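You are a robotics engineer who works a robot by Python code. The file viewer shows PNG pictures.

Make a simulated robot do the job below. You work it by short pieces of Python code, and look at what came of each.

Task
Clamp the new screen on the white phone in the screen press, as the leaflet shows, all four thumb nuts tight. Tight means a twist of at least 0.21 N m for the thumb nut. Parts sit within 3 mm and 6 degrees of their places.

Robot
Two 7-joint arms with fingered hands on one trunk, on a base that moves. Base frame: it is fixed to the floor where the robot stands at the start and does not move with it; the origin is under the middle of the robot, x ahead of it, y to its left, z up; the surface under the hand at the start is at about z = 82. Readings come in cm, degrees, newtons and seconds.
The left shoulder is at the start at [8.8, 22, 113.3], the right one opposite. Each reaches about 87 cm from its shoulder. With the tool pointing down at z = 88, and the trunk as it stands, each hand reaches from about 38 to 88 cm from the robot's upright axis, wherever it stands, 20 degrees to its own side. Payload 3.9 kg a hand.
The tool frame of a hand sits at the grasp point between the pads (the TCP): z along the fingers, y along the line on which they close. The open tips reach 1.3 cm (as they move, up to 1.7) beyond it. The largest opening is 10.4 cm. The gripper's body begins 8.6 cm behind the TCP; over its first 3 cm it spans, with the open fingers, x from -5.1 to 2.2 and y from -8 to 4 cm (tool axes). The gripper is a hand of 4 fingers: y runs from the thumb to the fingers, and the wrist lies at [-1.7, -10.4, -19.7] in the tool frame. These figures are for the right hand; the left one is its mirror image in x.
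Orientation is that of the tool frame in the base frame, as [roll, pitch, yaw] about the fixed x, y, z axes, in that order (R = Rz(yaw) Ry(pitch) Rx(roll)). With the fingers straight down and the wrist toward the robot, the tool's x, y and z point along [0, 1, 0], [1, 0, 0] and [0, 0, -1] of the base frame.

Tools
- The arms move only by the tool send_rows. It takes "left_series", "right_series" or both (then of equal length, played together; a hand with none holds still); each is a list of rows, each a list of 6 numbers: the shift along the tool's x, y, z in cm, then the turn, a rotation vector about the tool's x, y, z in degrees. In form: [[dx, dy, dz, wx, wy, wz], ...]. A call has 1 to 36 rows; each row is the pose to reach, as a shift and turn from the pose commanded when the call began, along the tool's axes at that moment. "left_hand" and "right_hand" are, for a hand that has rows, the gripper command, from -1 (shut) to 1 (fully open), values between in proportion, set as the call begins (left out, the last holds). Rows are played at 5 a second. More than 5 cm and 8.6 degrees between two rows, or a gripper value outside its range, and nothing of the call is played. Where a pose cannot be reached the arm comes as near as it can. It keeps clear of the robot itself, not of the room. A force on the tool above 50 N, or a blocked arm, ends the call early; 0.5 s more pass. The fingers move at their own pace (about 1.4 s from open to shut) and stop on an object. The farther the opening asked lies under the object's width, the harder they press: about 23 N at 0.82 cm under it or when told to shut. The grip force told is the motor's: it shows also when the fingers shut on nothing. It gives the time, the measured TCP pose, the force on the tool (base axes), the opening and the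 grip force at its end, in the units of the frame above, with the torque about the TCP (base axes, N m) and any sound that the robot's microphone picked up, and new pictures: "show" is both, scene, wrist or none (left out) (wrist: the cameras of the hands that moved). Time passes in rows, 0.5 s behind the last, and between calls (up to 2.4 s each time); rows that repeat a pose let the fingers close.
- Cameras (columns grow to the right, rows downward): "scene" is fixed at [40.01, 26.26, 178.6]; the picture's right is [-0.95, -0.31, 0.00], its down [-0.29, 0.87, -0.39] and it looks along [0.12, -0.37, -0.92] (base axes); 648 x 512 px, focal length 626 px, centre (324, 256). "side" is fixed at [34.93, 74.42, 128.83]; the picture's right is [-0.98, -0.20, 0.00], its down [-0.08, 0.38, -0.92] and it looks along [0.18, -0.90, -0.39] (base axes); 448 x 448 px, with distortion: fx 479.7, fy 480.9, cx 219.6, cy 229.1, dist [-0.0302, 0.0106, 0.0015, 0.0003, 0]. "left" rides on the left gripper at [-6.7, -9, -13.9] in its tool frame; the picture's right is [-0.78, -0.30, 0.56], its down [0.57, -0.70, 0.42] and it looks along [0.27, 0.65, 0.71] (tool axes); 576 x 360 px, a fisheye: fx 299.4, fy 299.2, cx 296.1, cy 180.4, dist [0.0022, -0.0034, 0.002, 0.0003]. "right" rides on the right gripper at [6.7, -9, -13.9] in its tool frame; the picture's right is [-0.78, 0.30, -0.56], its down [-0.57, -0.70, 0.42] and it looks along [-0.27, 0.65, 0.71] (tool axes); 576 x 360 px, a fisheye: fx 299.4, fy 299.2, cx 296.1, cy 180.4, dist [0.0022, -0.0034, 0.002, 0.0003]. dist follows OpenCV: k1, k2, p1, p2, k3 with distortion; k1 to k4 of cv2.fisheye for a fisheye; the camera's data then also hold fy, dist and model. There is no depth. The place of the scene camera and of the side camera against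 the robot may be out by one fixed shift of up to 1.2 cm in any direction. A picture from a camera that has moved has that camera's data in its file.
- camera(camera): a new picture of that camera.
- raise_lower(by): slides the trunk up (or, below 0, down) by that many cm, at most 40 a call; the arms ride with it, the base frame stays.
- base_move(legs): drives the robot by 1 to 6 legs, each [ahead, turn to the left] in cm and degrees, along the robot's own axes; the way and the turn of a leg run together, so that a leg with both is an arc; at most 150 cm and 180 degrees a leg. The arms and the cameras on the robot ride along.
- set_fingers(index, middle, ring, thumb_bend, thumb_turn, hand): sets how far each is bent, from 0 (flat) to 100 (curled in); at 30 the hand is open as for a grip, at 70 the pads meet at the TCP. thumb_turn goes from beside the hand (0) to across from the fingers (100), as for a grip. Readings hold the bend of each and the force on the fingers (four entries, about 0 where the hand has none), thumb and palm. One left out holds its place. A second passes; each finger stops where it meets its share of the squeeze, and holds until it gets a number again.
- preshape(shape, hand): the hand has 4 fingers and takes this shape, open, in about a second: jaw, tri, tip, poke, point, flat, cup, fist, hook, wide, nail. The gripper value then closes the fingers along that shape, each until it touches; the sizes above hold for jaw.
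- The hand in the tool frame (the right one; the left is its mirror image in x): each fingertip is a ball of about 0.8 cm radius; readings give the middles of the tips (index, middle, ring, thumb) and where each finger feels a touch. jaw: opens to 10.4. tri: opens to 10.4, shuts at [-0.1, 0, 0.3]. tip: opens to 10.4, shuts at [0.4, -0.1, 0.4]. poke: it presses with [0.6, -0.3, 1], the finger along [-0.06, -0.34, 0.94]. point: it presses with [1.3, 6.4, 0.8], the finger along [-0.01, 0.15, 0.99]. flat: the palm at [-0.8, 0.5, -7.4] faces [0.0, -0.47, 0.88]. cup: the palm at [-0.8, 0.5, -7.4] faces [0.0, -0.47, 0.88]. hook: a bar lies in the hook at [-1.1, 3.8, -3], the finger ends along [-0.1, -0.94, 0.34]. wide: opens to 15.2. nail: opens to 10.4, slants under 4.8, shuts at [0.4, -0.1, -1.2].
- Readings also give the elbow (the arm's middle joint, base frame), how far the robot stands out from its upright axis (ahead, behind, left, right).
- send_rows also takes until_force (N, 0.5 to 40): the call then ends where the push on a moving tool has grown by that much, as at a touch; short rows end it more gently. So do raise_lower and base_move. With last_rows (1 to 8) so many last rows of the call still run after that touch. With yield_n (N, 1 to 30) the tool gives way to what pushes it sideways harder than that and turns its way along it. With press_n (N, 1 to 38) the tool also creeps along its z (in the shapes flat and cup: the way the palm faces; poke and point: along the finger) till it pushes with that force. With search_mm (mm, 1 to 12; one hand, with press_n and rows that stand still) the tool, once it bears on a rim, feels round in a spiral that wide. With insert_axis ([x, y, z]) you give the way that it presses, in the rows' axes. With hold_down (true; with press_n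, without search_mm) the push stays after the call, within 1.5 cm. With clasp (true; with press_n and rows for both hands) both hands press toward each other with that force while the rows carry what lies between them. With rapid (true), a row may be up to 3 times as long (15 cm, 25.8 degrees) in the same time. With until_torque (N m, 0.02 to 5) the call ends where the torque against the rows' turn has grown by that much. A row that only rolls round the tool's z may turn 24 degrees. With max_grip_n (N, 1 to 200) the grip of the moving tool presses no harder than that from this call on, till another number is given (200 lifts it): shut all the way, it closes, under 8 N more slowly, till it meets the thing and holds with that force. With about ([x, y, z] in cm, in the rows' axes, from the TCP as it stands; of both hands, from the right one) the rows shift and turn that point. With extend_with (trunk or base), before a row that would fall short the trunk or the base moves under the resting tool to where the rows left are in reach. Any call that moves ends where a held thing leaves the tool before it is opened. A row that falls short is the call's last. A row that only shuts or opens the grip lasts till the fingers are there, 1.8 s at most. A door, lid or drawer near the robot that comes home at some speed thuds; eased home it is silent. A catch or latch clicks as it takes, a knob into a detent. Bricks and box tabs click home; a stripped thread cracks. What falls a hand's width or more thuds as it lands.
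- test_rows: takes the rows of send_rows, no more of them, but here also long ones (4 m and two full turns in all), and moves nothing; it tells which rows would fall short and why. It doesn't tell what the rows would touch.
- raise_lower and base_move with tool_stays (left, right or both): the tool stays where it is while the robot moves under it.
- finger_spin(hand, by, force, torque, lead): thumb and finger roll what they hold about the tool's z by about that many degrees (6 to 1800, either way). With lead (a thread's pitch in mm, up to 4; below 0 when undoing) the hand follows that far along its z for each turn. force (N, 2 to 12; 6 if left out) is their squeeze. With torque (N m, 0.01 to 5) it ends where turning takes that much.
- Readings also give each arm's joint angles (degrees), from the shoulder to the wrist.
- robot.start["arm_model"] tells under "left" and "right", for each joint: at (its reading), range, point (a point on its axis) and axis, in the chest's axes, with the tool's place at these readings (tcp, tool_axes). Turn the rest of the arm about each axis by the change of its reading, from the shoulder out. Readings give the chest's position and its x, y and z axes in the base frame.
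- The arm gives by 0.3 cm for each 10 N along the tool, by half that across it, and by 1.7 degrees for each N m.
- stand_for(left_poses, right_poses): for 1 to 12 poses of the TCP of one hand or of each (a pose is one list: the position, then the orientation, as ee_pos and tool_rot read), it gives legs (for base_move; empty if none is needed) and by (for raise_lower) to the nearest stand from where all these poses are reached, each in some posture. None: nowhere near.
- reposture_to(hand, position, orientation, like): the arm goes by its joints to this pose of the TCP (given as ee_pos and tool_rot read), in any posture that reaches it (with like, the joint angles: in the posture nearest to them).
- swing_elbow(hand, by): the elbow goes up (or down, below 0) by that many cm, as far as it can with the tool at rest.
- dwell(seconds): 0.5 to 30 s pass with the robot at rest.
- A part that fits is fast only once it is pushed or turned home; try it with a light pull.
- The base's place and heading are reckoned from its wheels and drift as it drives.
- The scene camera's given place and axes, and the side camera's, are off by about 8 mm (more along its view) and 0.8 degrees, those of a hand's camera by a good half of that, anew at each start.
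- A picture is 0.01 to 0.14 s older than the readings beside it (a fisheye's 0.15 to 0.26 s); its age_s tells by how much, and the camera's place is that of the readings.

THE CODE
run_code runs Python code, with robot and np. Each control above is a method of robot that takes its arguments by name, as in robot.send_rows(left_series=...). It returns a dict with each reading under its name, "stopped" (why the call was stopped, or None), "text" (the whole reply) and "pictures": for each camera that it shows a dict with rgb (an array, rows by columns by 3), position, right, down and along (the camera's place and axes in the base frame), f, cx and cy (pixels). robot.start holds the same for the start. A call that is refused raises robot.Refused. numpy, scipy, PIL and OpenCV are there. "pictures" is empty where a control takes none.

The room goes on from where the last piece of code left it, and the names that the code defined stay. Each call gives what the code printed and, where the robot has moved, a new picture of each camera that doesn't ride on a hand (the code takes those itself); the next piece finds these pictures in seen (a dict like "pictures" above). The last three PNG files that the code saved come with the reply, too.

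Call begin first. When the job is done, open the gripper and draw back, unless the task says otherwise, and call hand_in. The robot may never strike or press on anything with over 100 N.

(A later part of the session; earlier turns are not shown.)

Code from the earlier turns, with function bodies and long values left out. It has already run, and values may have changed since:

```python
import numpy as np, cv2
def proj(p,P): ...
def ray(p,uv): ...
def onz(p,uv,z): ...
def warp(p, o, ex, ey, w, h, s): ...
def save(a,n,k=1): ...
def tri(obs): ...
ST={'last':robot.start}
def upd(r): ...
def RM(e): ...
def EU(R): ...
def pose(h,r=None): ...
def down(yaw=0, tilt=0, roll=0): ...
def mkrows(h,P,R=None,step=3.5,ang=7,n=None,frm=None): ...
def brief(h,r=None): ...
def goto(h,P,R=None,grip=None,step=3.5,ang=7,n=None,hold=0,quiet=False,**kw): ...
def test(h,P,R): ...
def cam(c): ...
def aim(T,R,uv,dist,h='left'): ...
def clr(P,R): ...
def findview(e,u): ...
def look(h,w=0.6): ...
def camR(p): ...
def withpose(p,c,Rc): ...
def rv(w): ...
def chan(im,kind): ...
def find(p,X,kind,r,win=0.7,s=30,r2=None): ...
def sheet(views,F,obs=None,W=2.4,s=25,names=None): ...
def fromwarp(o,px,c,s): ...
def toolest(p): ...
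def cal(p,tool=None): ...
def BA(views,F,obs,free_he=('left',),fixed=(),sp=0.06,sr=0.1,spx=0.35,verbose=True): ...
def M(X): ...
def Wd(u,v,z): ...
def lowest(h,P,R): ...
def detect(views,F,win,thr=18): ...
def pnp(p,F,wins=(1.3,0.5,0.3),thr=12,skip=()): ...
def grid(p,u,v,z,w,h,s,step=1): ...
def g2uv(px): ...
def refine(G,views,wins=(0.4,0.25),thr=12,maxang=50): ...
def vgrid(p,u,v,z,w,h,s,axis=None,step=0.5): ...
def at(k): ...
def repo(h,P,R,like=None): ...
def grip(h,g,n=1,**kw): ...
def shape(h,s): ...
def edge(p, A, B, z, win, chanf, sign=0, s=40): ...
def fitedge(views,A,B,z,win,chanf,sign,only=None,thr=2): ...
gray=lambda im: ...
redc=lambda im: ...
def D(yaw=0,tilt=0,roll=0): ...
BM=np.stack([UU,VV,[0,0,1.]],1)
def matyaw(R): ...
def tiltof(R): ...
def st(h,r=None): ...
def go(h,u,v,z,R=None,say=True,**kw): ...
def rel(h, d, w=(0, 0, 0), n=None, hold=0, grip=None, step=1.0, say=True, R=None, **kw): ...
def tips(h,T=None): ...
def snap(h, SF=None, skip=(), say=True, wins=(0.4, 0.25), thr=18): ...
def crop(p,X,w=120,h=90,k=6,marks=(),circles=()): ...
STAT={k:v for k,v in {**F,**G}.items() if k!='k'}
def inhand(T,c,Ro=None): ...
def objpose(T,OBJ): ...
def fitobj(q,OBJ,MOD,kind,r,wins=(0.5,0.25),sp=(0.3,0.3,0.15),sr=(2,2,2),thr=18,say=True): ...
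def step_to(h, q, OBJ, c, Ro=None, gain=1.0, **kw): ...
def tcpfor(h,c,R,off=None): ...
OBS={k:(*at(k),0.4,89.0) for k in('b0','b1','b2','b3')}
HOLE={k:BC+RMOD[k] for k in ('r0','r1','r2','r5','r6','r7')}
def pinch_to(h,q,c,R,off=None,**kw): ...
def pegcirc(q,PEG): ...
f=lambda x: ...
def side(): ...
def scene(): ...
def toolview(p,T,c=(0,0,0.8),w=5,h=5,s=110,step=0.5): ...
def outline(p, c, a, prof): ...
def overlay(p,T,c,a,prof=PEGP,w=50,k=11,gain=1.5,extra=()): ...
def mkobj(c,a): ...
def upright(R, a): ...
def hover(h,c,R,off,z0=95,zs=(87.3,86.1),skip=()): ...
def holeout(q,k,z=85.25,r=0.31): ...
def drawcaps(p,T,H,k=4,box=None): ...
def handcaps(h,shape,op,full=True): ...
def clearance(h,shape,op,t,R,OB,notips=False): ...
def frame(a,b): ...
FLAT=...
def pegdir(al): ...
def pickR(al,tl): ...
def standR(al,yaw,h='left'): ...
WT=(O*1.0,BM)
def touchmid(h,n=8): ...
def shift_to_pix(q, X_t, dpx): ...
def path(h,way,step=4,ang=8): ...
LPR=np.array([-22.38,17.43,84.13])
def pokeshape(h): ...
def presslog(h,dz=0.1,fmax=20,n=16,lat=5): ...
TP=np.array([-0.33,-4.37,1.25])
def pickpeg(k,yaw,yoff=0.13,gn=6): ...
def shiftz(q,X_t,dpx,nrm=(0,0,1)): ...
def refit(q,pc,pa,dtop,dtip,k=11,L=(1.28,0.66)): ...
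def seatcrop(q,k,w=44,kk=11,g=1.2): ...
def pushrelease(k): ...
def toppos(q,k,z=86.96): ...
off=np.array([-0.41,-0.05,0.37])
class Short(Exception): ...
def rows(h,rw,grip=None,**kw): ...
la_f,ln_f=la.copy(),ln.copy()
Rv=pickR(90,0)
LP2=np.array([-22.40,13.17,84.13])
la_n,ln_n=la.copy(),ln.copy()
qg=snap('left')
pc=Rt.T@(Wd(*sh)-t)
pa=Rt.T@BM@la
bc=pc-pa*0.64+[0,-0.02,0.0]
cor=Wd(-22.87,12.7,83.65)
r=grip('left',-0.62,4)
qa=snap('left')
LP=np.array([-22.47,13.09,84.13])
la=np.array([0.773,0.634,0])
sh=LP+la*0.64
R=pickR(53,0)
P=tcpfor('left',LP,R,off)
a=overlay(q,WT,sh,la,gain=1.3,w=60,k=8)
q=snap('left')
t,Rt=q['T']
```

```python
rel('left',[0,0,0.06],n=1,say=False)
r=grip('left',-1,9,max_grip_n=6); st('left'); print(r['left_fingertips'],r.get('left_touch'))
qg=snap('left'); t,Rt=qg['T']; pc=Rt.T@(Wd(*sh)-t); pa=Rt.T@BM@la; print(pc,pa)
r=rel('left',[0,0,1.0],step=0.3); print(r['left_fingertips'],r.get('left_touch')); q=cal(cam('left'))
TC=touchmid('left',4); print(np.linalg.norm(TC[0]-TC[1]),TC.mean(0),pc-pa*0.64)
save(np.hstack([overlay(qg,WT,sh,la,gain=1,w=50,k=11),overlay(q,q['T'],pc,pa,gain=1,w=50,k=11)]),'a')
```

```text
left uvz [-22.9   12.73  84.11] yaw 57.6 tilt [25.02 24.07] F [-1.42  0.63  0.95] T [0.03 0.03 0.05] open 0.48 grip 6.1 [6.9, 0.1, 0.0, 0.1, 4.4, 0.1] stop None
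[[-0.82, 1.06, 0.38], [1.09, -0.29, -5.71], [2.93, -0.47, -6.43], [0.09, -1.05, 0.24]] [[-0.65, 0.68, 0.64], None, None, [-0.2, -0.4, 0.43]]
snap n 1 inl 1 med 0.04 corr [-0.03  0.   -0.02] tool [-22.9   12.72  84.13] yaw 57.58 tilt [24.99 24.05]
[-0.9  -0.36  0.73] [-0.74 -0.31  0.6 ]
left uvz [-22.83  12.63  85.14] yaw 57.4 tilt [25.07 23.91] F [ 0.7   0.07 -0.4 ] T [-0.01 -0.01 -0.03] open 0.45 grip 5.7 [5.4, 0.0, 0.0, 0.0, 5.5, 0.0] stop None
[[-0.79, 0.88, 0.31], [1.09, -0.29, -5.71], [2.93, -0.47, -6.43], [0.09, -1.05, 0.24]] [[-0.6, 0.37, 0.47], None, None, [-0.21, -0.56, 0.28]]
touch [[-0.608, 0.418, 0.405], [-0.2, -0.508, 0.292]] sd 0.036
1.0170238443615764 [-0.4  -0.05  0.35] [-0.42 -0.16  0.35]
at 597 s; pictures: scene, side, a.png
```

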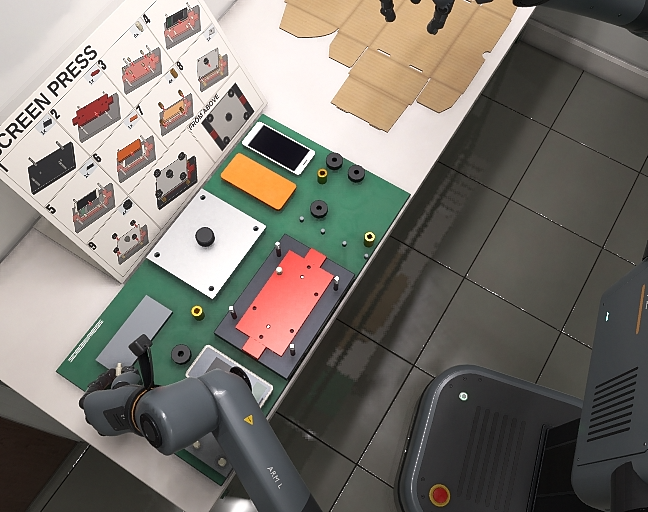

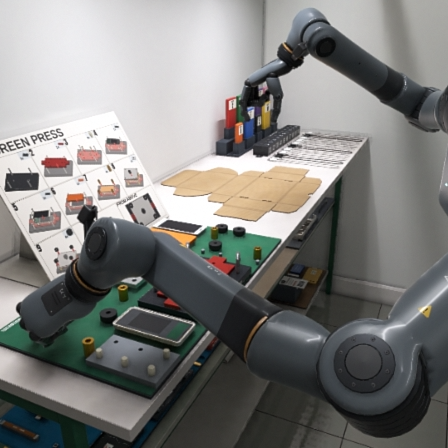

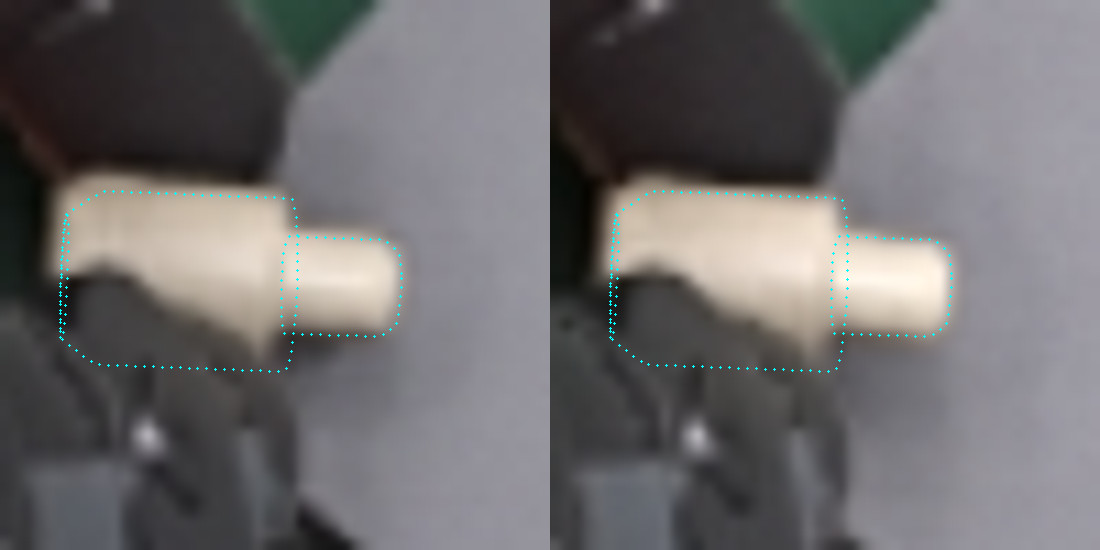

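```python
pc,pa=refit(q,pc,pa,(-4,-9),(-2,-1))
k='r0'; R=upright(standR(53,-38),pa)
print(clearance('left','tip',1.8,tcpfor('left',[*HOLE[k],85.55],R,pc),R,{**OBS,**FLAT},True),clearance('left','tip',1.8,tcpfor('left',[*HOLE[k],85.55],R,pc),R,OBS,True))
p0,R0=pose('left')
rel('left',[0,0,9],step=3,say=False)
goto('left',Wd(-14,2,99),D(0),quiet=True,ang=8)
print(test('left',tcpfor('left',[*HOLE[k],95],R,pc),R).split('\n')[0])
goto('left',tcpfor('left',[*HOLE[k],95],R,pc),R,quiet=True,ang=8); print(ST['last']['left_elbow'])
goto('left',tcpfor('left',[*HOLE[k],87.2],R,pc),R,quiet=True,step=1.2,until_force=4)
q=snap('left'); pinch_to('left',q,[*HOLE[k],86.1],R,pc,step=0.3,until_force=3)
q=snap('left'); t,Rt=q['T']; print(M(t+Rt@pc),HOLE[k]); st('left'); print(ST['last']['left_touch'])
def three(q,k,g=1.8):
    p=side(); p2=scene()
    return np.hstack([overlay(q,q['T'],pc,pa,gain=g,extra=holeout(q,k)),overlay(p,q['T'],pc,pa,w=25,k=22,extra=holeout(p,k)),overlay(p2,q['T'],pc,pa,w=25,k=22,gain=1,extra=holeout(p2,k))])
save(three(q,k),'a')
```

```text
refit [-0.83 -0.23  0.9 ] [-0.79 -0.44  0.43]
(-0.09, 'red', [0.0, -2.2, -0.6]) (1.68, 'b3', [-0.4, -1.3, -9.7])
every row is in reach
[33.85, 32.42, 105.11]
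snap n 0 inl 1 med 0.00 corr [0. 0. 0.] tool [-3.44  1.17 88.34] yaw -30.99 tilt [-37.13  36.11]
snap n 0 inl 1 med 0.00 corr [0. 0. 0.] tool [-3.26  1.21 87.19] yaw -31.07 tilt [-37.1   36.15]
[-3.45  1.68 86.05] [-3.5   1.68]
left uvz [-3.25  1.19 87.17] yaw -31.0 tilt [-37.13  36.11] F [ 0.16  0.07 -0.25] T [ 0.01 -0.01  0.01] open 0.52 grip 5.8 [5.2, 0.2, 0.0, 0.1, 5.3, 0.1] stop None
[[-0.56, 0.4, 0.44], None, None, [-0.12, -0.5, 0.23]]
at 608 s; pictures: scene, side, a.png
```

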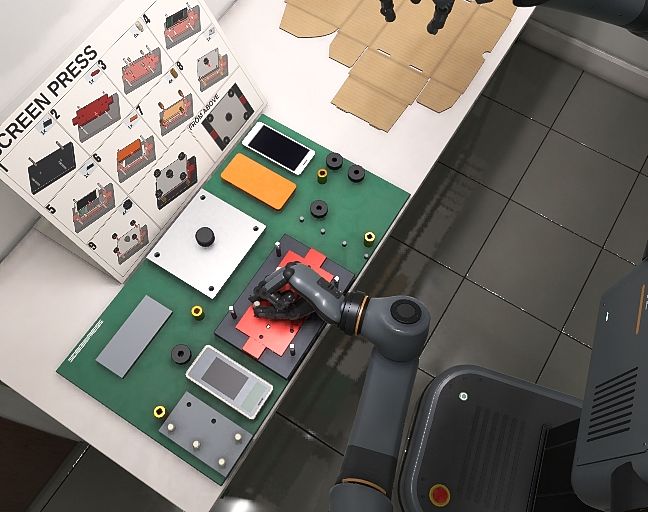

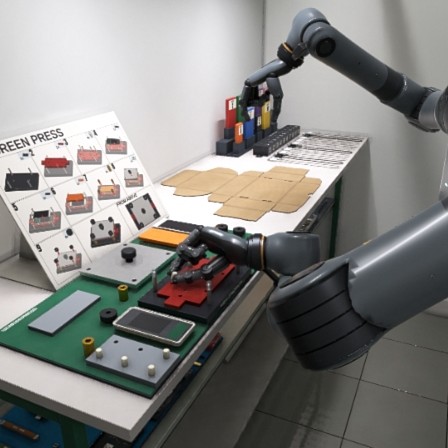

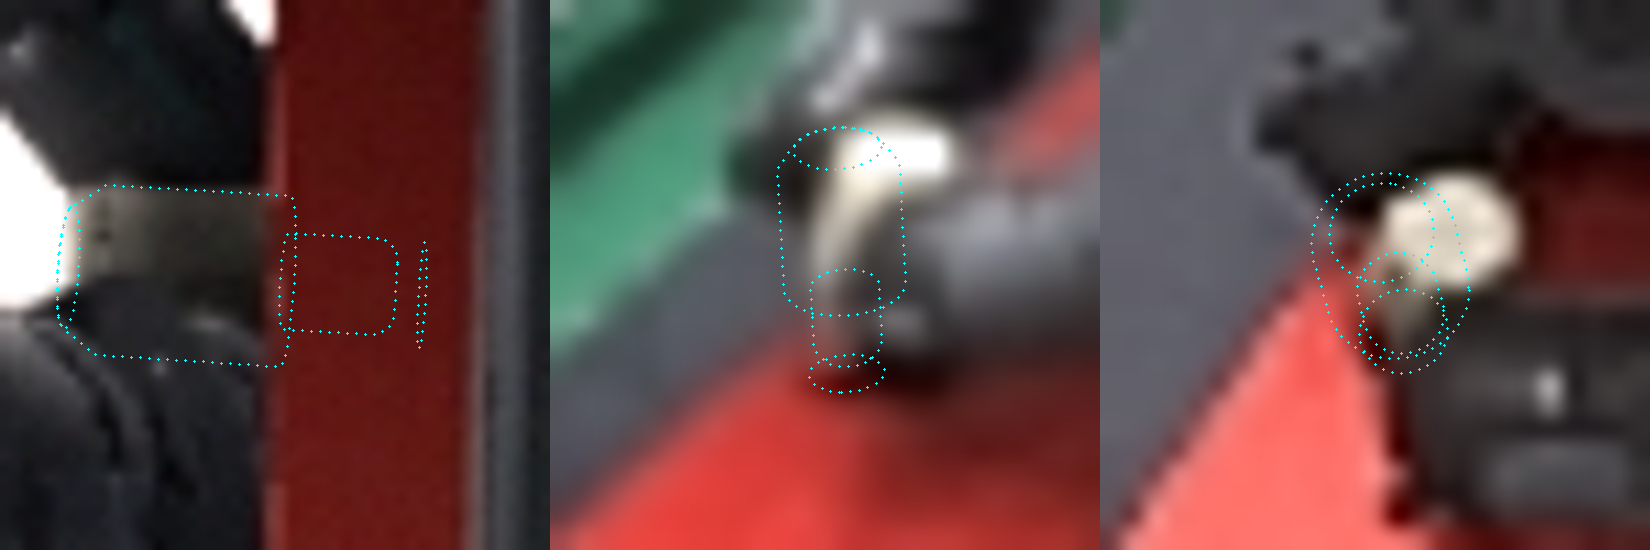

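```python
t,Rt=qg['T']; pc=Rt.T@(Wd(*sh)-t); pa=Rt.T@BM@la
top,_=shift_to_pix(qg,pc-pa*1.28,(-4/11,-9/11)); tip,_=shift_to_pix(qg,pc+pa*0.66,(-2/11,-1/11)); pa=(tip-top)/np.linalg.norm(tip-top); pc=tip-pa*0.66; print(pc,pa)
rel('left',[0,0,1.2],step=0.5,say=False)
R=upright(standR(53,-38),pa)
print(clearance('left','tip',1.8,tcpfor('left',[*HOLE[k],85.55],R,pc),R,{**OBS,**FLAT},True))
goto('left',tcpfor('left',[*HOLE[k],87.0],R,pc),R,quiet=True,ang=4,until_force=4)
q=snap('left'); pinch_to('left',q,[*HOLE[k],86.1],R,pc,step=0.3,until_force=3)
q=snap('left'); t,Rt=q['T']; print(M(t+Rt@pc),HOLE[k]); st('left'); print(ST['last']['left_touch'])
save(three(q,k),'a')
```

```text
[-0.9  -0.34  0.72] [-0.72 -0.33  0.61]
(0.32, 'red', [0.0, -2.2, -0.6])
snap n 0 inl 1 med 0.00 corr [0. 0. 0.] tool [-3.45  1.82 88.19] yaw -26.85 tilt [-33.48  30.43]
snap n 0 inl 1 med 0.00 corr [0. 0. 0.] tool [-3.61  1.64 87.28] yaw -26.50 tilt [-34.    30.34]
[-3.57  1.67 86.09] [-3.5   1.68]
left uvz [-3.63  1.62 87.24] yaw -26.5 tilt [-33.98  30.37] F [ 0.15 -0.34  0.  ] T [-0.02 -0.    0.01] open 0.52 grip 6.4 [4.9, 0.0, 0.1, 0.0, 5.0, 0.0] stop None
[[-0.61, 0.38, 0.44], None, None, [-0.17, -0.51, 0.38]]
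at 612 s; pictures: scene, side, a.png
```

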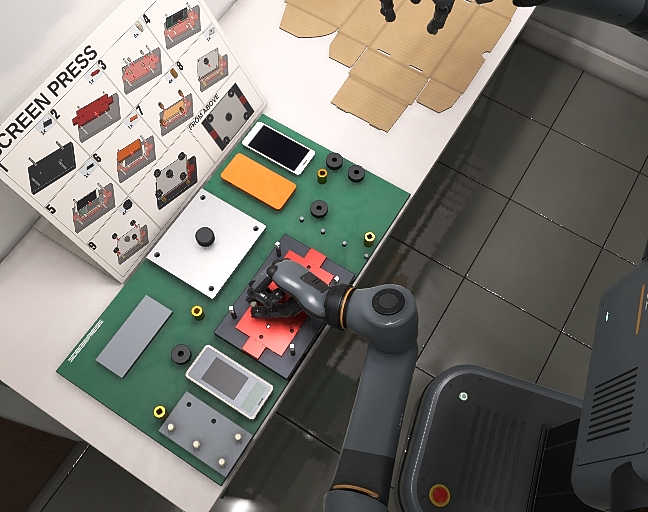

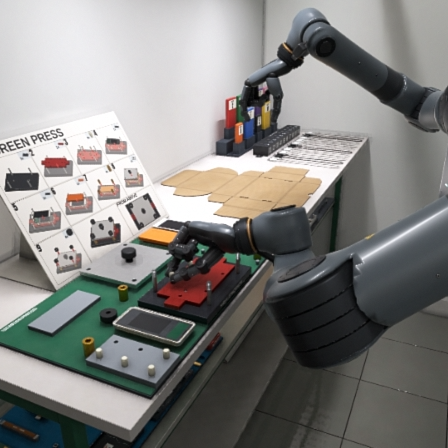

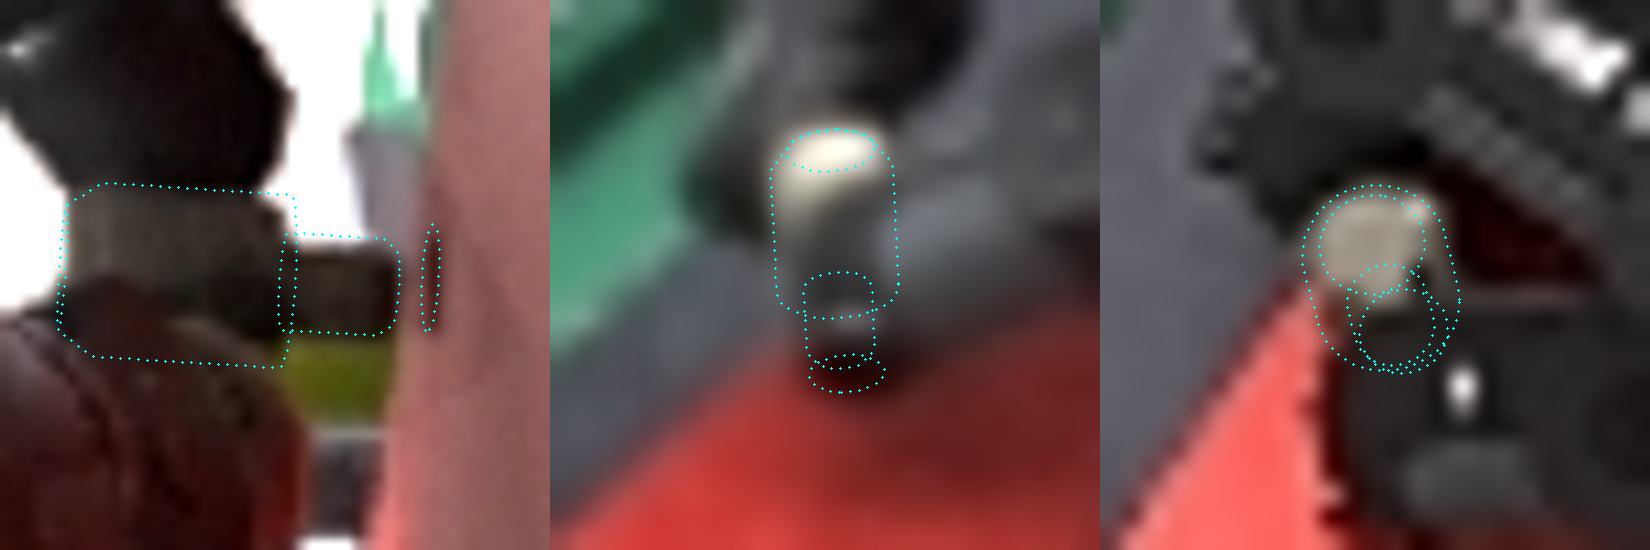

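```python
pinch_to('left',q,[*HOLE[k],86.0],R,pc)
r=rel('left',[0,0,-0.6],step=0.04,until_force=2.5)
q=snap('left'); t,Rt=q['T']; print(M(t+Rt@pc)); st('left'); print(ST['last']['left_touch'])
save(three(q,k),'a')
```

```text
left uvz [-3.46  1.71 86.91] yaw -26.8 tilt [-33.52  30.4 ] F [-0.33  0.95  1.1 ] T [-0.02  0.04  0.01] open 0.53 grip 6.0 [5.6, 0.1, 0.1, 0.0, 5.5, 0.0] stop stopped in row 11 (left hand): the force on the tool changed by as much as was asked; the commanded pose now lies on the row's line, as far along as the tool got
snap n 0 inl 1 med 0.00 corr [0. 0. 0.] tool [-3.51  1.68 86.92] yaw -26.87 tilt [-33.52  30.43]
[-3.45  1.71 85.72]
left uvz [-3.47  1.71 86.92] yaw -26.8 tilt [-33.52  30.4 ] F [-0.66  0.16  1.12] T [0.02 0.03 0.02] open 0.53 grip 5.8 [5.5, 0.0, 0.0, 0.0, 5.3, 0.0] stop None
[[-0.54, 0.39, 0.41], None, None, [-0.27, -0.47, 0.36]]
at 616 s; pictures: scene, side, a.png
```

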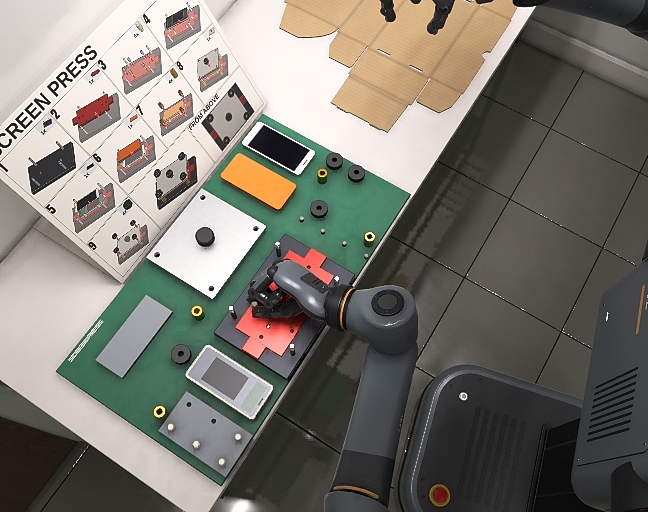

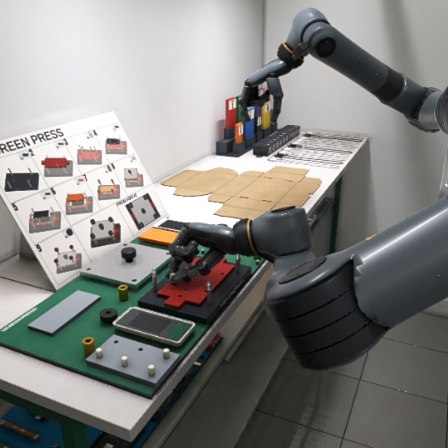

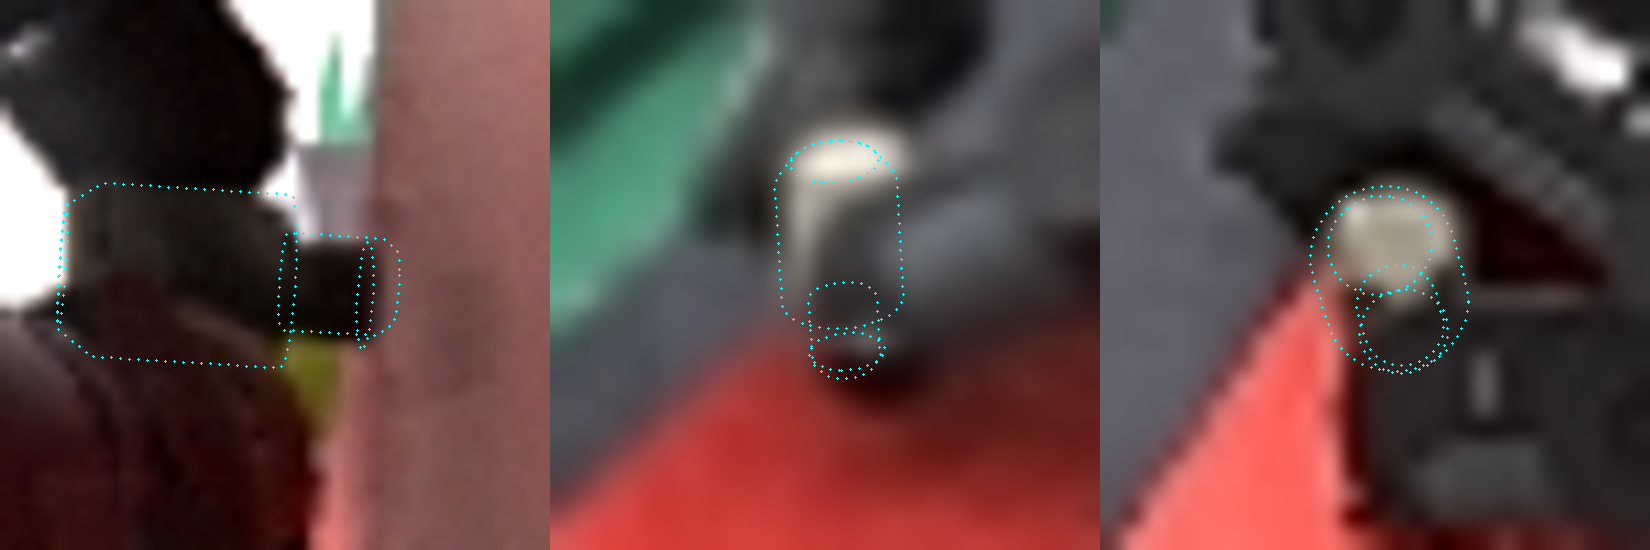

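```python
rel('left',[-0.05,0.05,0],n=1,hold=3)
for i in range(5):
    r=rel('left',[0,0,-0.08],n=1,hold=3,say=False); f=BM.T@np.array(r['left_mean force']); print(f,r['left_touch'])
    if f[2]>3.3: break
q=snap('left'); t,Rt=q['T']; print(M(t+Rt@pc)); save(three(q,k),'a')
```

```text
left uvz [-3.62  1.75 86.87] yaw -26.8 tilt [-33.52  30.4 ] F [0.41 0.22 1.04] T [-0.01 -0.02  0.  ] open 0.53 grip 6.3 [5.7, 0.0, 0.0, 0.0, 5.3, 0.0] stop None
[-0.04  0.24  2.35] [[-0.56, 0.39, 0.36], None, None, [-0.25, -0.49, 0.34]]
[-0.41  0.    2.43] [[-0.56, 0.33, 0.38], None, None, [-0.24, -0.49, 0.31]]
[ 0.09 -0.62  3.83] [[-0.56, 0.41, 0.41], None, None, [-0.23, -0.52, 0.31]]
snap n 0 inl 1 med 0.00 corr [0. 0. 0.] tool [-3.47  1.65 86.88] yaw -26.91 tilt [-33.56  30.47]
[-3.43  1.68 85.68]
at 620 s; pictures: scene, side, a.png
```

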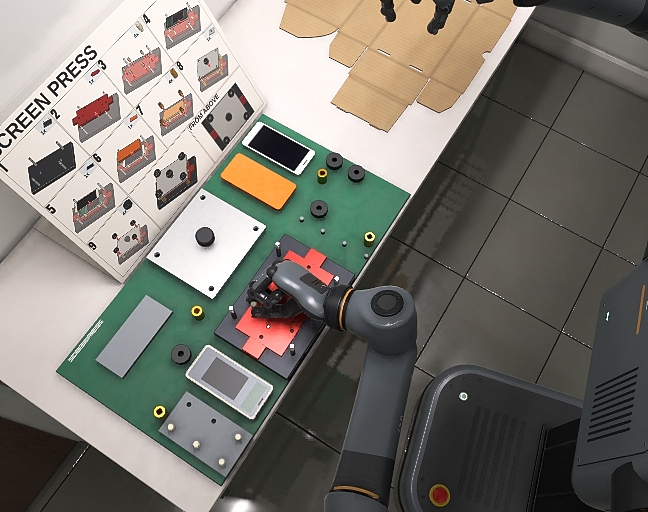

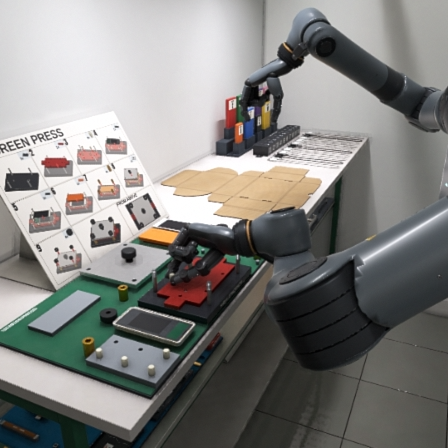

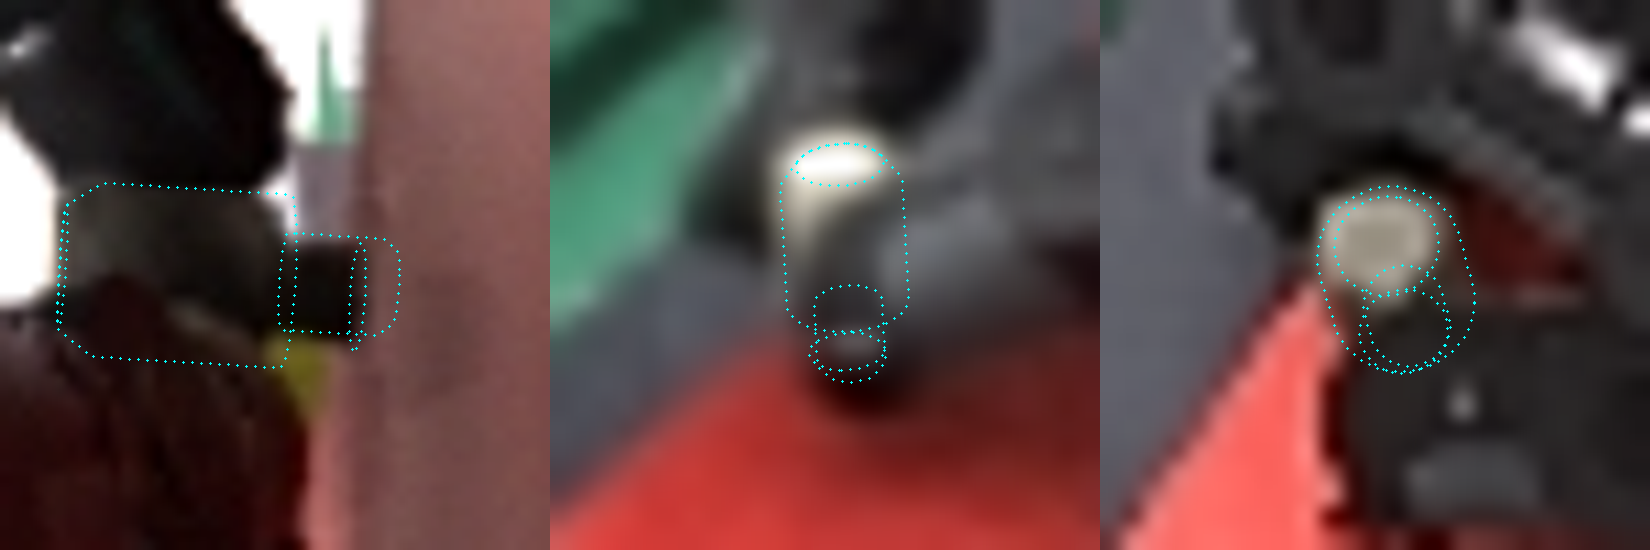

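```python
rel('left',[0,0,0.14],n=1,hold=1,say=False)
grip('left',-0.66,4); st('left')
rel('left',[0,0,2.0],step=0.4,say=False); rel('left',[0,0,7],step=2,say=False)
STAT.pop(k,None)
def presspeg(k,yaws=range(-75,46,15)):
    best=max((clearance('left','tip',6.3,tcpfor('left',[*HOLE[k],86.45],D(y,-4),TP),D(y,-4),{a:b for a,b in OBS.items() if a!='q'+k})[0]-abs(y+10)*0.004,y) for y in yaws)
    y=best[1]; R=D(y,-4); print('press yaw',best)
    t=M(pose('left')[0]); rel('left',[0,0,max(0,93-t[2])],step=2,say=False)
    goto('left',tcpfor('left',[*HOLE[k],92],R,TP)+R@np.array([0,-3,0]),R,grip=0.2,hold=2,quiet=True)
    q=snap('left'); ctop=toppos(q,k,87.0); print('top',ctop,HOLE[k]); a=seatcrop(q,k)
    if np.linalg.norm(ctop[:2]-HOLE[k])>0.26: save(a,'a'); raise Exception('peg off')
    c=(ctop[:2]+HOLE[k])/2
    q=hover('left',c,R,TP,z0=90,zs=(88,87.3))
    r=rel('left',[0,0,-0.6],step=0.05,until_force=2.2); print(r.get('left_touch'))
    out=presslog('left',dz=0.2,fmax=12,n=10,lat=3.5)
    rel('left',[0,0,1.6],step=0.4,say=False); rel('left',[0,0,4],step=1,say=False)
    goto('left',tcpfor('left',[*HOLE[k],92],R,TP)+R@np.array([0,-3,0]),R,quiet=True)
    q=snap('left'); print('top',toppos(q,k,86.53)); OBS['q'+k]=(*HOLE[k],0.5,86.55)
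    save(np.hstack([a,seatcrop(q,k),seatcrop(side(),k,22,22)]),'a')
presspeg(k)
```

```text
left uvz [-3.6   1.68 86.81] yaw -26.9 tilt [-33.53  30.46] F [0.04 0.23 1.21] T [ 0.01  0.03 -0.04] open 1.87 grip 0.0 [0.0, 0.0, 0.1, 0.0, 1.7, 0.0] stop None
press yaw (1.6099999999999999, 0)
snap n 10 inl 10 med 0.09 corr [ 0.06 -0.04 -0.05] tool [-3.86  3.05 93.3 ] yaw 0.13 tilt [0.05 4.08]
top [-3.42  1.7  87.  ] [-3.5   1.68]
snap n 7 inl 7 med 0.15 corr [ 0.04 -0.05 -0.02] tool [-3.76  6.06 89.55] yaw 0.07 tilt [-0.41  3.75]
snap n 7 inl 7 med 0.10 corr [-0.02  0.06  0.04] tool [-3.78  6.01 88.88] yaw 0.09 tilt [0.05 4.01]
point at [-3.44  1.74 87.32] err [0.02 0.05]
left uvz [-3.75  6.02 88.58] yaw 0.1 tilt [0.09 4.  ] F [-0.07 -0.12  0.6 ] T [-0.03  0.02  0.01] open 6.06 grip 0.1 [0.0, 0.0, 0.0, 0.0, 0.5, 0.1] stop stopped in row 7 (left hand): the force on the tool changed by as much as was asked; the commanded pose now lies on the row's line, as far along as the tool got
[None, None, None, [-0.36, -4.52, 1.21]]
0.20 [-3.74  5.86 88.54] F [ 0.18 -0.53  2.86] Ftool [-0.18 -0.34] th [-0.02, -3.97, 0.15] [-0.18, -4.48, 1.22] 
0.40 [-3.73  5.93 88.42] F [-0.05 -0.81  4.79] Ftool [ 0.04 -0.5 ] th [0.1, -4.14, 0.32] [-0.34, -4.59, 1.22] 
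0.60 [-3.69  6.01 88.2 ] F [ 0.16 -1.11  5.47] Ftool [-0.17 -0.76] th [-0.07, -3.94, 0.16] [-0.38, -4.32, 1.2] 
0.80 [-3.68  6.   88.15] F [0.33 0.08 7.95] Ftool [-0.36  0.59] th [0.02, -3.85, 0.19] [-0.31, -4.23, 1.2] 
  >> heard: snap
1.00 [-3.78  6.07 88.  ] F [-0.31 -0.35  6.84] Ftool [0.29 0.08] th [0.02, -4.02, 0.29] [-0.31, -4.46, 1.19] 
1.20 [-3.74  6.05 87.96] F [ 0.05 -0.49  9.38] Ftool [-0.06  0.1 ] th [-0.06, -3.88, 0.33] [-0.32, -4.38, 1.23] 
1.40 [-3.77  6.04 87.92] F [-0.33 -1.2  12.96] Ftool [ 0.28 -0.38] th [0.0, -3.88, 0.14] [-0.4, -4.36, 1.24] 
snap n 10 inl 10 med 0.18 corr [ 0.02 -0.03 -0.01] tool [-3.85  2.89 93.42] yaw -0.35 tilt [0.11 4.19]
top [-3.43  1.72 86.53]
at 645 s; pictures: scene, side, a.png
```

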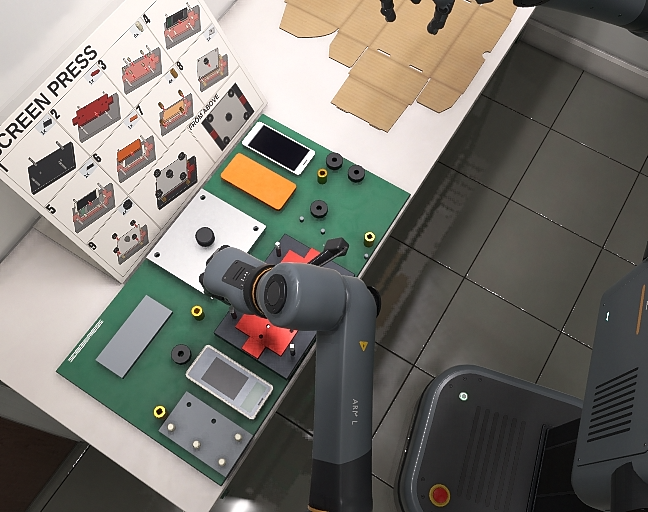

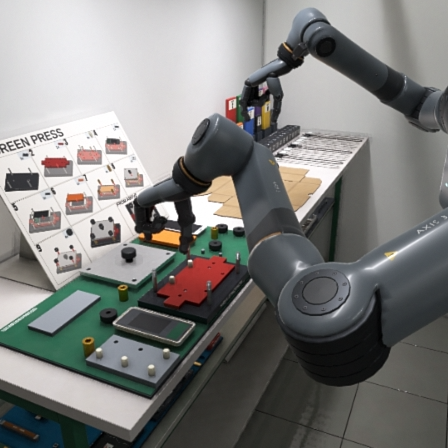

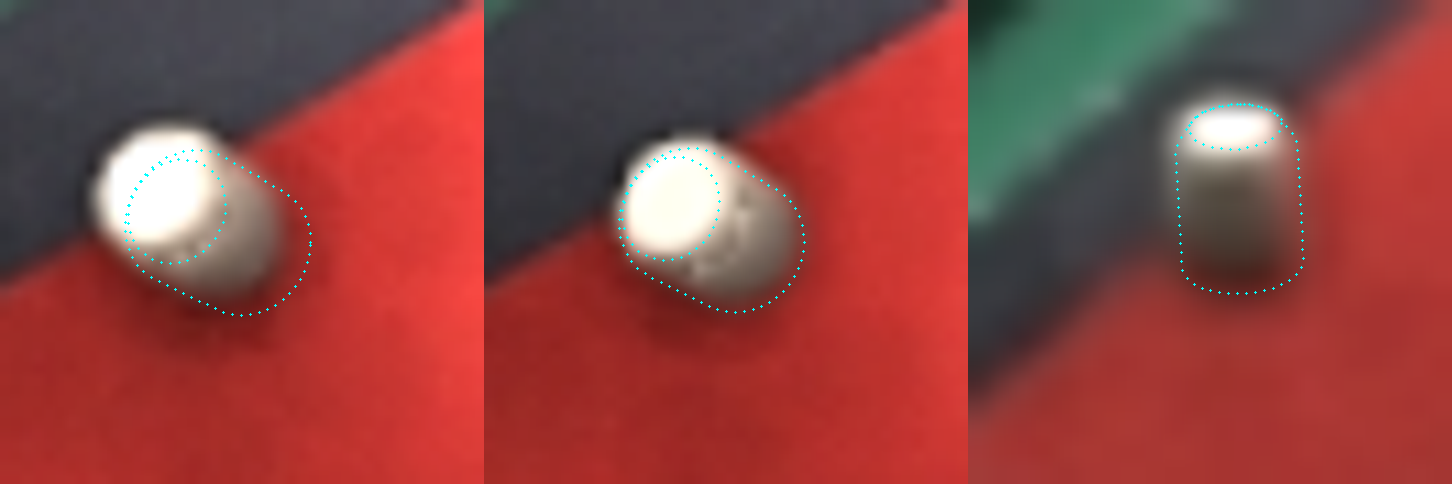

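```python
yaws=range(-105,61,15); print(list(yaws))
for k in ('p0','p2','p4','p5'):
    print(k,[clearance('left','tip',2.2,tcpfor('left',[*at(k),84.8],D(y)),D(y),{a:b for a,b in OBS.items() if a!=k})[0] for y in yaws])
for k in ('r2','r5','r6','r7'):
    print(k,[clearance('left','tip',2.2,tcpfor('left',[*HOLE[k],86.5],D(y)),D(y),{**OBS,**{a:(*HOLE[a],0.5,86.55) for a in HOLE if a!=k}})[0] for y in yaws])
pc,pa,ims,q=pickpeg('p5',-15,yoff=0.02)
save(np.hstack(ims),'a')
```

```text
[-105, -90, -75, -60, -45, -30, -15, 0, 15, 30, 45, 60]
p0 [1.41, 1.33, 1.15, 0.66, 0.11, -0.52, -0.82, -0.82, -0.61, -0.03, 0.49, 1.0]
p2 [2.08, 2.3, 2.03, 1.8, 1.32, 1.06, 0.9, 0.41, 0.33, 0.7, 1.36, 2.1]
p4 [0.59, 0.1, 0.03, 0.39, 1.05, 1.06, 0.9, 0.4, 0.32, 0.7, 1.36, 1.41]
p5 [0.55, 0.24, 0.2, 0.29, 0.5, 0.84, 1.29, 1.79, 1.81, 1.63, 1.18, 1.0]
r2 [1.16, 0.94, 0.47, -0.06, 0.31, 0.53, 0.9, 0.59, 0.72, 1.37, 1.34, 1.32]
r5 [1.47, 1.1, 0.84, 0.32, -0.08, 0.51, 0.55, 0.9, 0.55, 0.83, 0.84, 0.81]
r6 [1.53, 0.99, 0.25, -0.47, -0.88, -0.41, 0.3, 1.0, 0.61, 0.35, 0.2, 0.05]
r7 [-0.69, 0.14, 0.94, 1.36, 0.9, 0.79, 1.06, 1.63, 1.12, 0.39, -0.34, -0.86]
clear (1.32, 'phone', [-0.9, 2.0, 0.2])
snap n 4 inl 4 med 0.28 corr [0.07 0.02 0.04] tool [-21.1   -7.28  87.25] yaw -14.67 tilt [-0.28 -0.25]
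snap n 3 inl 3 med 0.32 corr [ 0.02 -0.   -0.04] tool [-21.09  -7.06  85.68] yaw -15.18 tilt [0.08 0.05]
point at [-20.69  -7.15  85.33] err [0.   0.05]
left uvz [-21.19  -7.05  85.13] yaw -15.1 tilt [0.15 0.17] F [-1.   -0.55  1.3 ] T [ 0.04 -0.03 -0.01] open 2.25 grip 0.1 [1.3, 0.1, 0.1, 0.1, 0.0, 0.1] stop stopped in row 15 (left hand): the force on the tool changed by as much as was asked; the commanded pose now lies on the row's line, as far along as the tool got
snap n 3 inl 3 med 0.30 corr [ 0.02  0.01 -0.04] tool [-21.13  -7.04  85.14] yaw -15.20 tilt [0.09 0.15]
peg in tool [-0.47 -0.04  0.34]
left uvz [-21.16  -7.01  85.21] yaw -15.0 tilt [0.15 0.17] F [0.69 1.3  1.81] T [ 0.02 -0.05  0.03] open 0.58 grip 6.0 [8.2, 0.0, 0.0, 0.0, 4.7, 0.0] stop None
[-0.68, 0.77, 0.3] [0.06, -1.19, 0.23] [[-0.68, 0.48, 0.6], None, None, [-0.2, -0.57, 0.25]]
snap n 3 inl 2 med 0.35 corr [ 0.06 -0.02 -0.03] tool [-21.12  -7.02  85.15] yaw -15.16 tilt [0.15 0.15]
left uvz [-21.3   -7.02  88.39] yaw -15.1 tilt [0.12 0.07] F [-0.32 -0.39 -0.5 ] T [-0.01  0.02  0.06] open 0.33 grip 5.5 [5.7, 0.0, 0.1, 0.0, 5.7, 0.0] stop None
[-0.68, 0.77, 0.3] [-0.07, -1.26, 0.26] [[-0.6, 0.29, 0.5], None, None, [-0.21, -0.6, 0.28]]
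snap n 4 inl 4 med 0.24 corr [ 0.12 -0.01  0.05] tool [-21.14  -7.08  88.44] yaw -15.13 tilt [0.13 0.08]
[-0.46 -0.06  1.3 ] [ 0. -0.  1.]
at 663 s; pictures: scene, side, a.png
```

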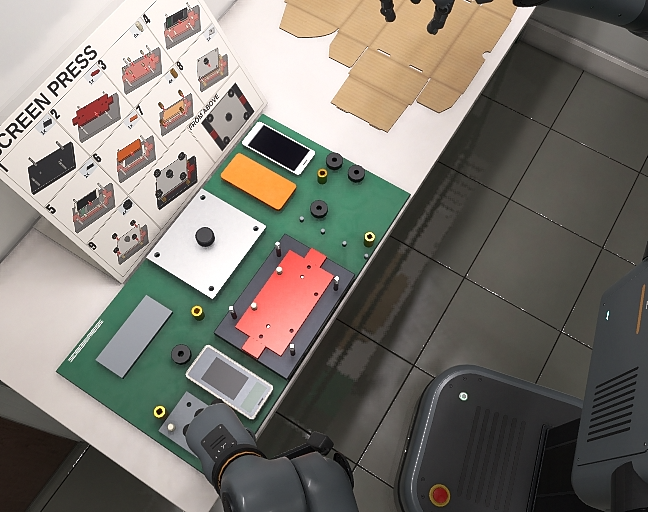

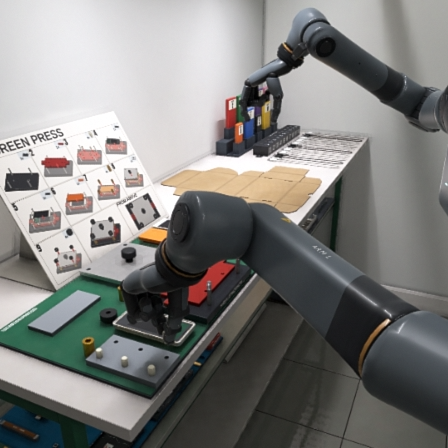

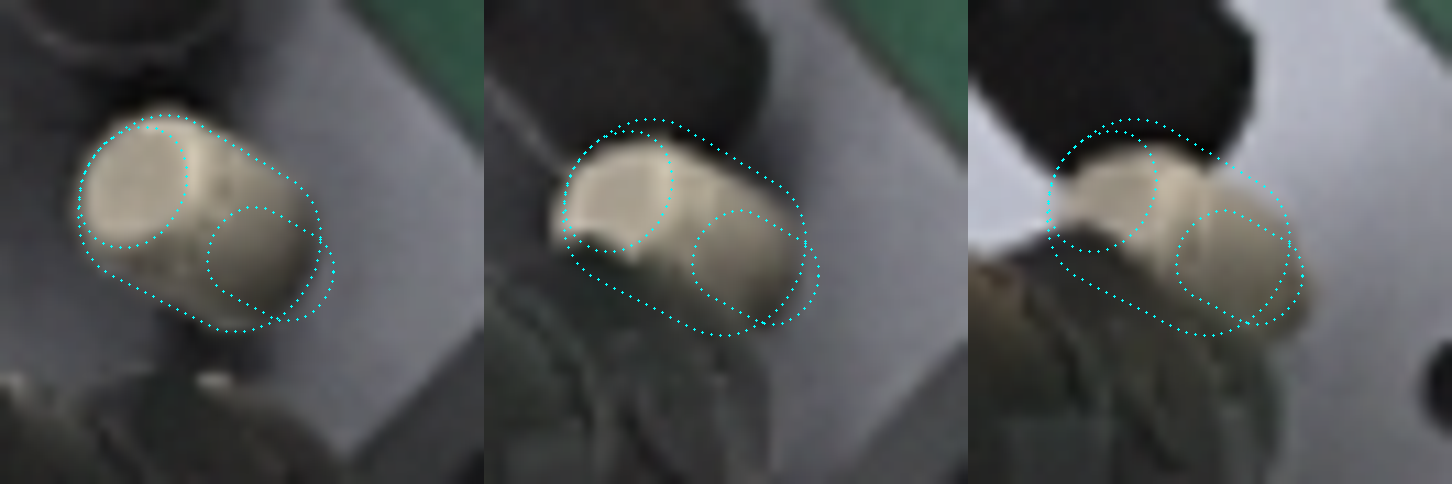

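```python
pc[2]+=0.06; pc[:2]+=[0.02,0.03]
pc,pa=refit(q,pc,pa,(7,20),(9,18))
def overhole(k,yaw):
    rel('left',[0,0,5],step=2,say=False)
    R=upright(D(yaw),pa); print(clearance('left','tip',2.2,tcpfor('left',[*HOLE[k],85.5],R,pc),R,OBS))
    q=hover('left',HOLE[k],R,pc,z0=93,zs=(87.3,86.1),skip=(k,))
    save(np.hstack([overlay(q,q['T'],pc,pa,w=44,gain=1.5,extra=holeout(q,k)),overlay(side(),q['T'],pc,pa,w=22,k=22)]),'a'); return q
k='r5'; yw=45; q=overhole(k,yw)
```

```text
refit [-0.44 -0.18  1.36] [-0.01 -0.    1.  ]
(0.83, 'qr1', [-1.0, 2.9, -1.0])
snap n 7 inl 7 med 0.07 corr [-0.02  0.02  0.02] tool [ 6.35 -1.77 88.62] yaw 44.96 tilt [-0.17  0.07]
snap n 7 inl 7 med 0.10 corr [ 0.01 -0.03 -0.01] tool [ 6.31 -2.02 87.5 ] yaw 44.99 tilt [-0.2   0.04]
point at [ 6.74 -1.83 86.14] err [-0.   -0.07]
at 671 s; pictures: scene, side, a.png
```

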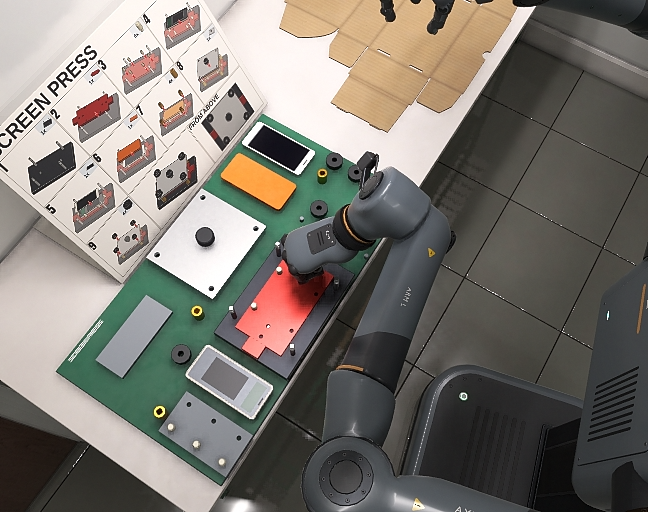

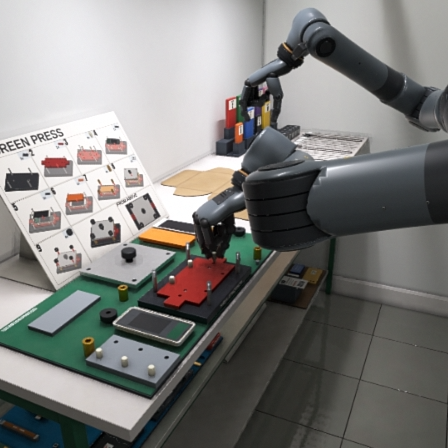

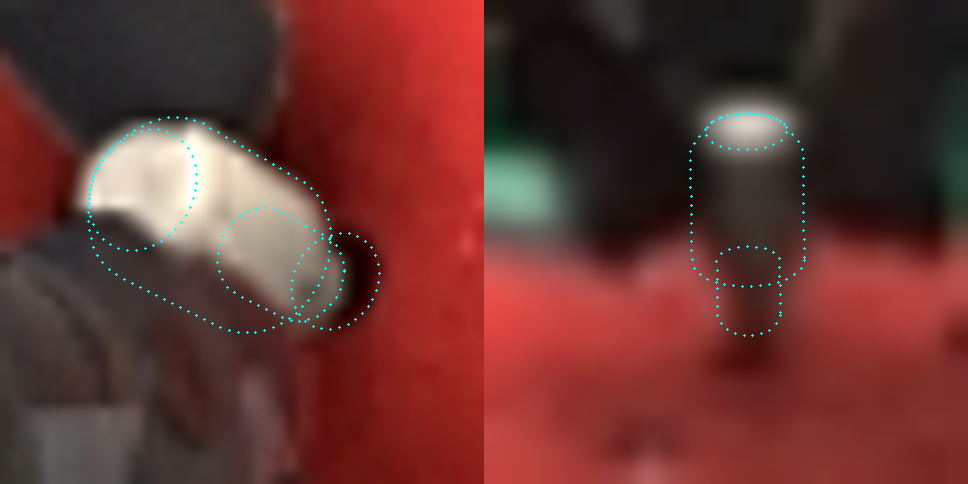

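```python
def insert(k,yaw,q):
    R=upright(D(yaw),pa)
    pinch_to('left',q,[*HOLE[k],86.02],R,pc,step=0.3)
    q=snap('left',skip=(k,),say=False)
    pinch_to('left',q,[*HOLE[k],85.3],R,pc,step=0.04,until_force=2.5)
    for i in range(6):
        r=rel('left',[0,0,-0.07],n=1,hold=3,say=False); f=BM.T@np.array(r['left_mean force']); print(f)
        if np.hypot(*f[:2])>0.9: rel('left',[*(f[:2]/np.hypot(*f[:2])*0.04),0],n=1,say=False)
        if f[2]>3.4: break
    q=snap('left',skip=(k,)); t,Rt=q['T']; s=M(t+Rt@pc); print('shoulder',s,HOLE[k])
    if s[2]>85.72 or np.linalg.norm(s[:2]-HOLE[k])>0.16:
        save(overlay(q,q['T'],pc,pa,w=44,gain=1.5,extra=holeout(q,k)),'a'); raise Exception('not in')
    rel('left',[0,0,0.12],n=1,hold=1,say=False); grip('left',-0.6,4)
    rel('left',[0,0,2.2],step=0.4,say=False); STAT.pop(k,None)
insert(k,yw,q); presspeg(k)
```

```text
left uvz [ 6.45 -1.95 87.11] yaw 45.1 tilt [-0.64  0.07] F [-1.38 -0.23  0.7 ] T [-0.02  0.05  0.03] open 0.53 grip 5.8 [6.4, 0.1, 0.1, 0.0, 5.8, 0.0] stop stopped in row 13 (left hand): the force on the tool changed by as much as was asked; the commanded pose now lies on the row's line, as far along as the tool got
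[-0.39  0.76  2.26]
[-0.14  0.27  2.66]
[-0.03  0.49  3.72]
snap n 7 inl 7 med 0.13 corr [-0.02 -0.05 -0.03] tool [ 6.28 -1.92 86.98] yaw 45.01 tilt [-0.61  0.18]
shoulder [ 6.71 -1.72 85.61] [ 6.75 -1.75]
press yaw (2.7800000000000002, -75)
snap n 6 inl 5 med 0.26 corr [ 0.03 -0.02  0.01] tool [ 8.11 -1.09 93.49] yaw -75.08 tilt [4.07 0.77]
top [ 6.78 -1.76 87.  ] [ 6.75 -1.75]
snap n 5 inl 4 med 0.39 corr [ 0.07 -0.03  0.01] tool [11.07 -0.35 89.49] yaw -75.04 tilt [3.82 1.19]
snap n 5 inl 4 med 0.38 corr [ 0.09 -0.05  0.03] tool [10.78 -0.4  88.9 ] yaw -75.08 tilt [4.02 0.81]
point at [ 6.74 -1.82 87.34] err [-0.02 -0.06]
left uvz [10.67 -0.28 88.55] yaw -75.1 tilt [4.01 0.86] F [-0.92 -0.02  0.3 ] T [ 0.    0.03 -0.03] open 6.08 grip 0.0 [0.0, 0.0, 0.0, 0.0, 0.6, 0.1] stop stopped in row 8 (left hand): the force on the tool changed by as much as was asked; the commanded pose now lies on the row's line, as far along as the tool got
[None, None, None, [-0.42, -4.54, 1.14]]
0.20 [10.78 -0.33 88.57] F [-0.44  0.12  2.95] Ftool [ 0.21 -0.19] th [-0.01, -4.14, 0.24] [-0.47, -4.61, 1.24] 
0.40 [10.73 -0.34 88.52] F [-0.82 -0.48  5.32] Ftool [-0.27 -0.56] th [0.0, -3.95, 0.25] [-0.45, -4.55, 1.31] 
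0.60 [10.73 -0.2  88.27] F [-0.63 -0.1   6.85] Ftool [ 0.04 -0.18] th [0.03, -4.15, 0.27] [-0.36, -4.56, 1.26] 
  >> heard: snap
0.80 [10.53 -0.38 87.98] F [-0.78 -0.02  6.49] Ftool [ 0.15 -0.34] th [0.03, -3.98, 0.37] [-0.4, -4.44, 1.2] 
1.00 [10.55 -0.38 87.98] F [-0.77  0.17  8.23] Ftool [ 0.34 -0.2 ] th [0.03, -3.98, 0.37] [-0.43, -4.51, 1.24] 
1.20 [10.65 -0.31 88.01] F [-0.61 -0.31 10.93] Ftool [-0.16  0.01] th [0.03, -3.98, 0.37] [-0.38, -4.52, 1.16] 
1.40 [10.69 -0.32 87.91] F [-1.7  -0.83 14.16] Ftool [-0.39 -1.07] th [-0.05, -4.01, 0.2] [-0.35, -4.48, 1.17] 
snap n 6 inl 5 med 0.20 corr [0.02 0.   0.03] tool [ 8.   -1.1  93.34] yaw -75.03 tilt [3.83 1.21]
top [ 6.74 -1.81 86.53]
at 706 s; pictures: scene, side, a.png
```

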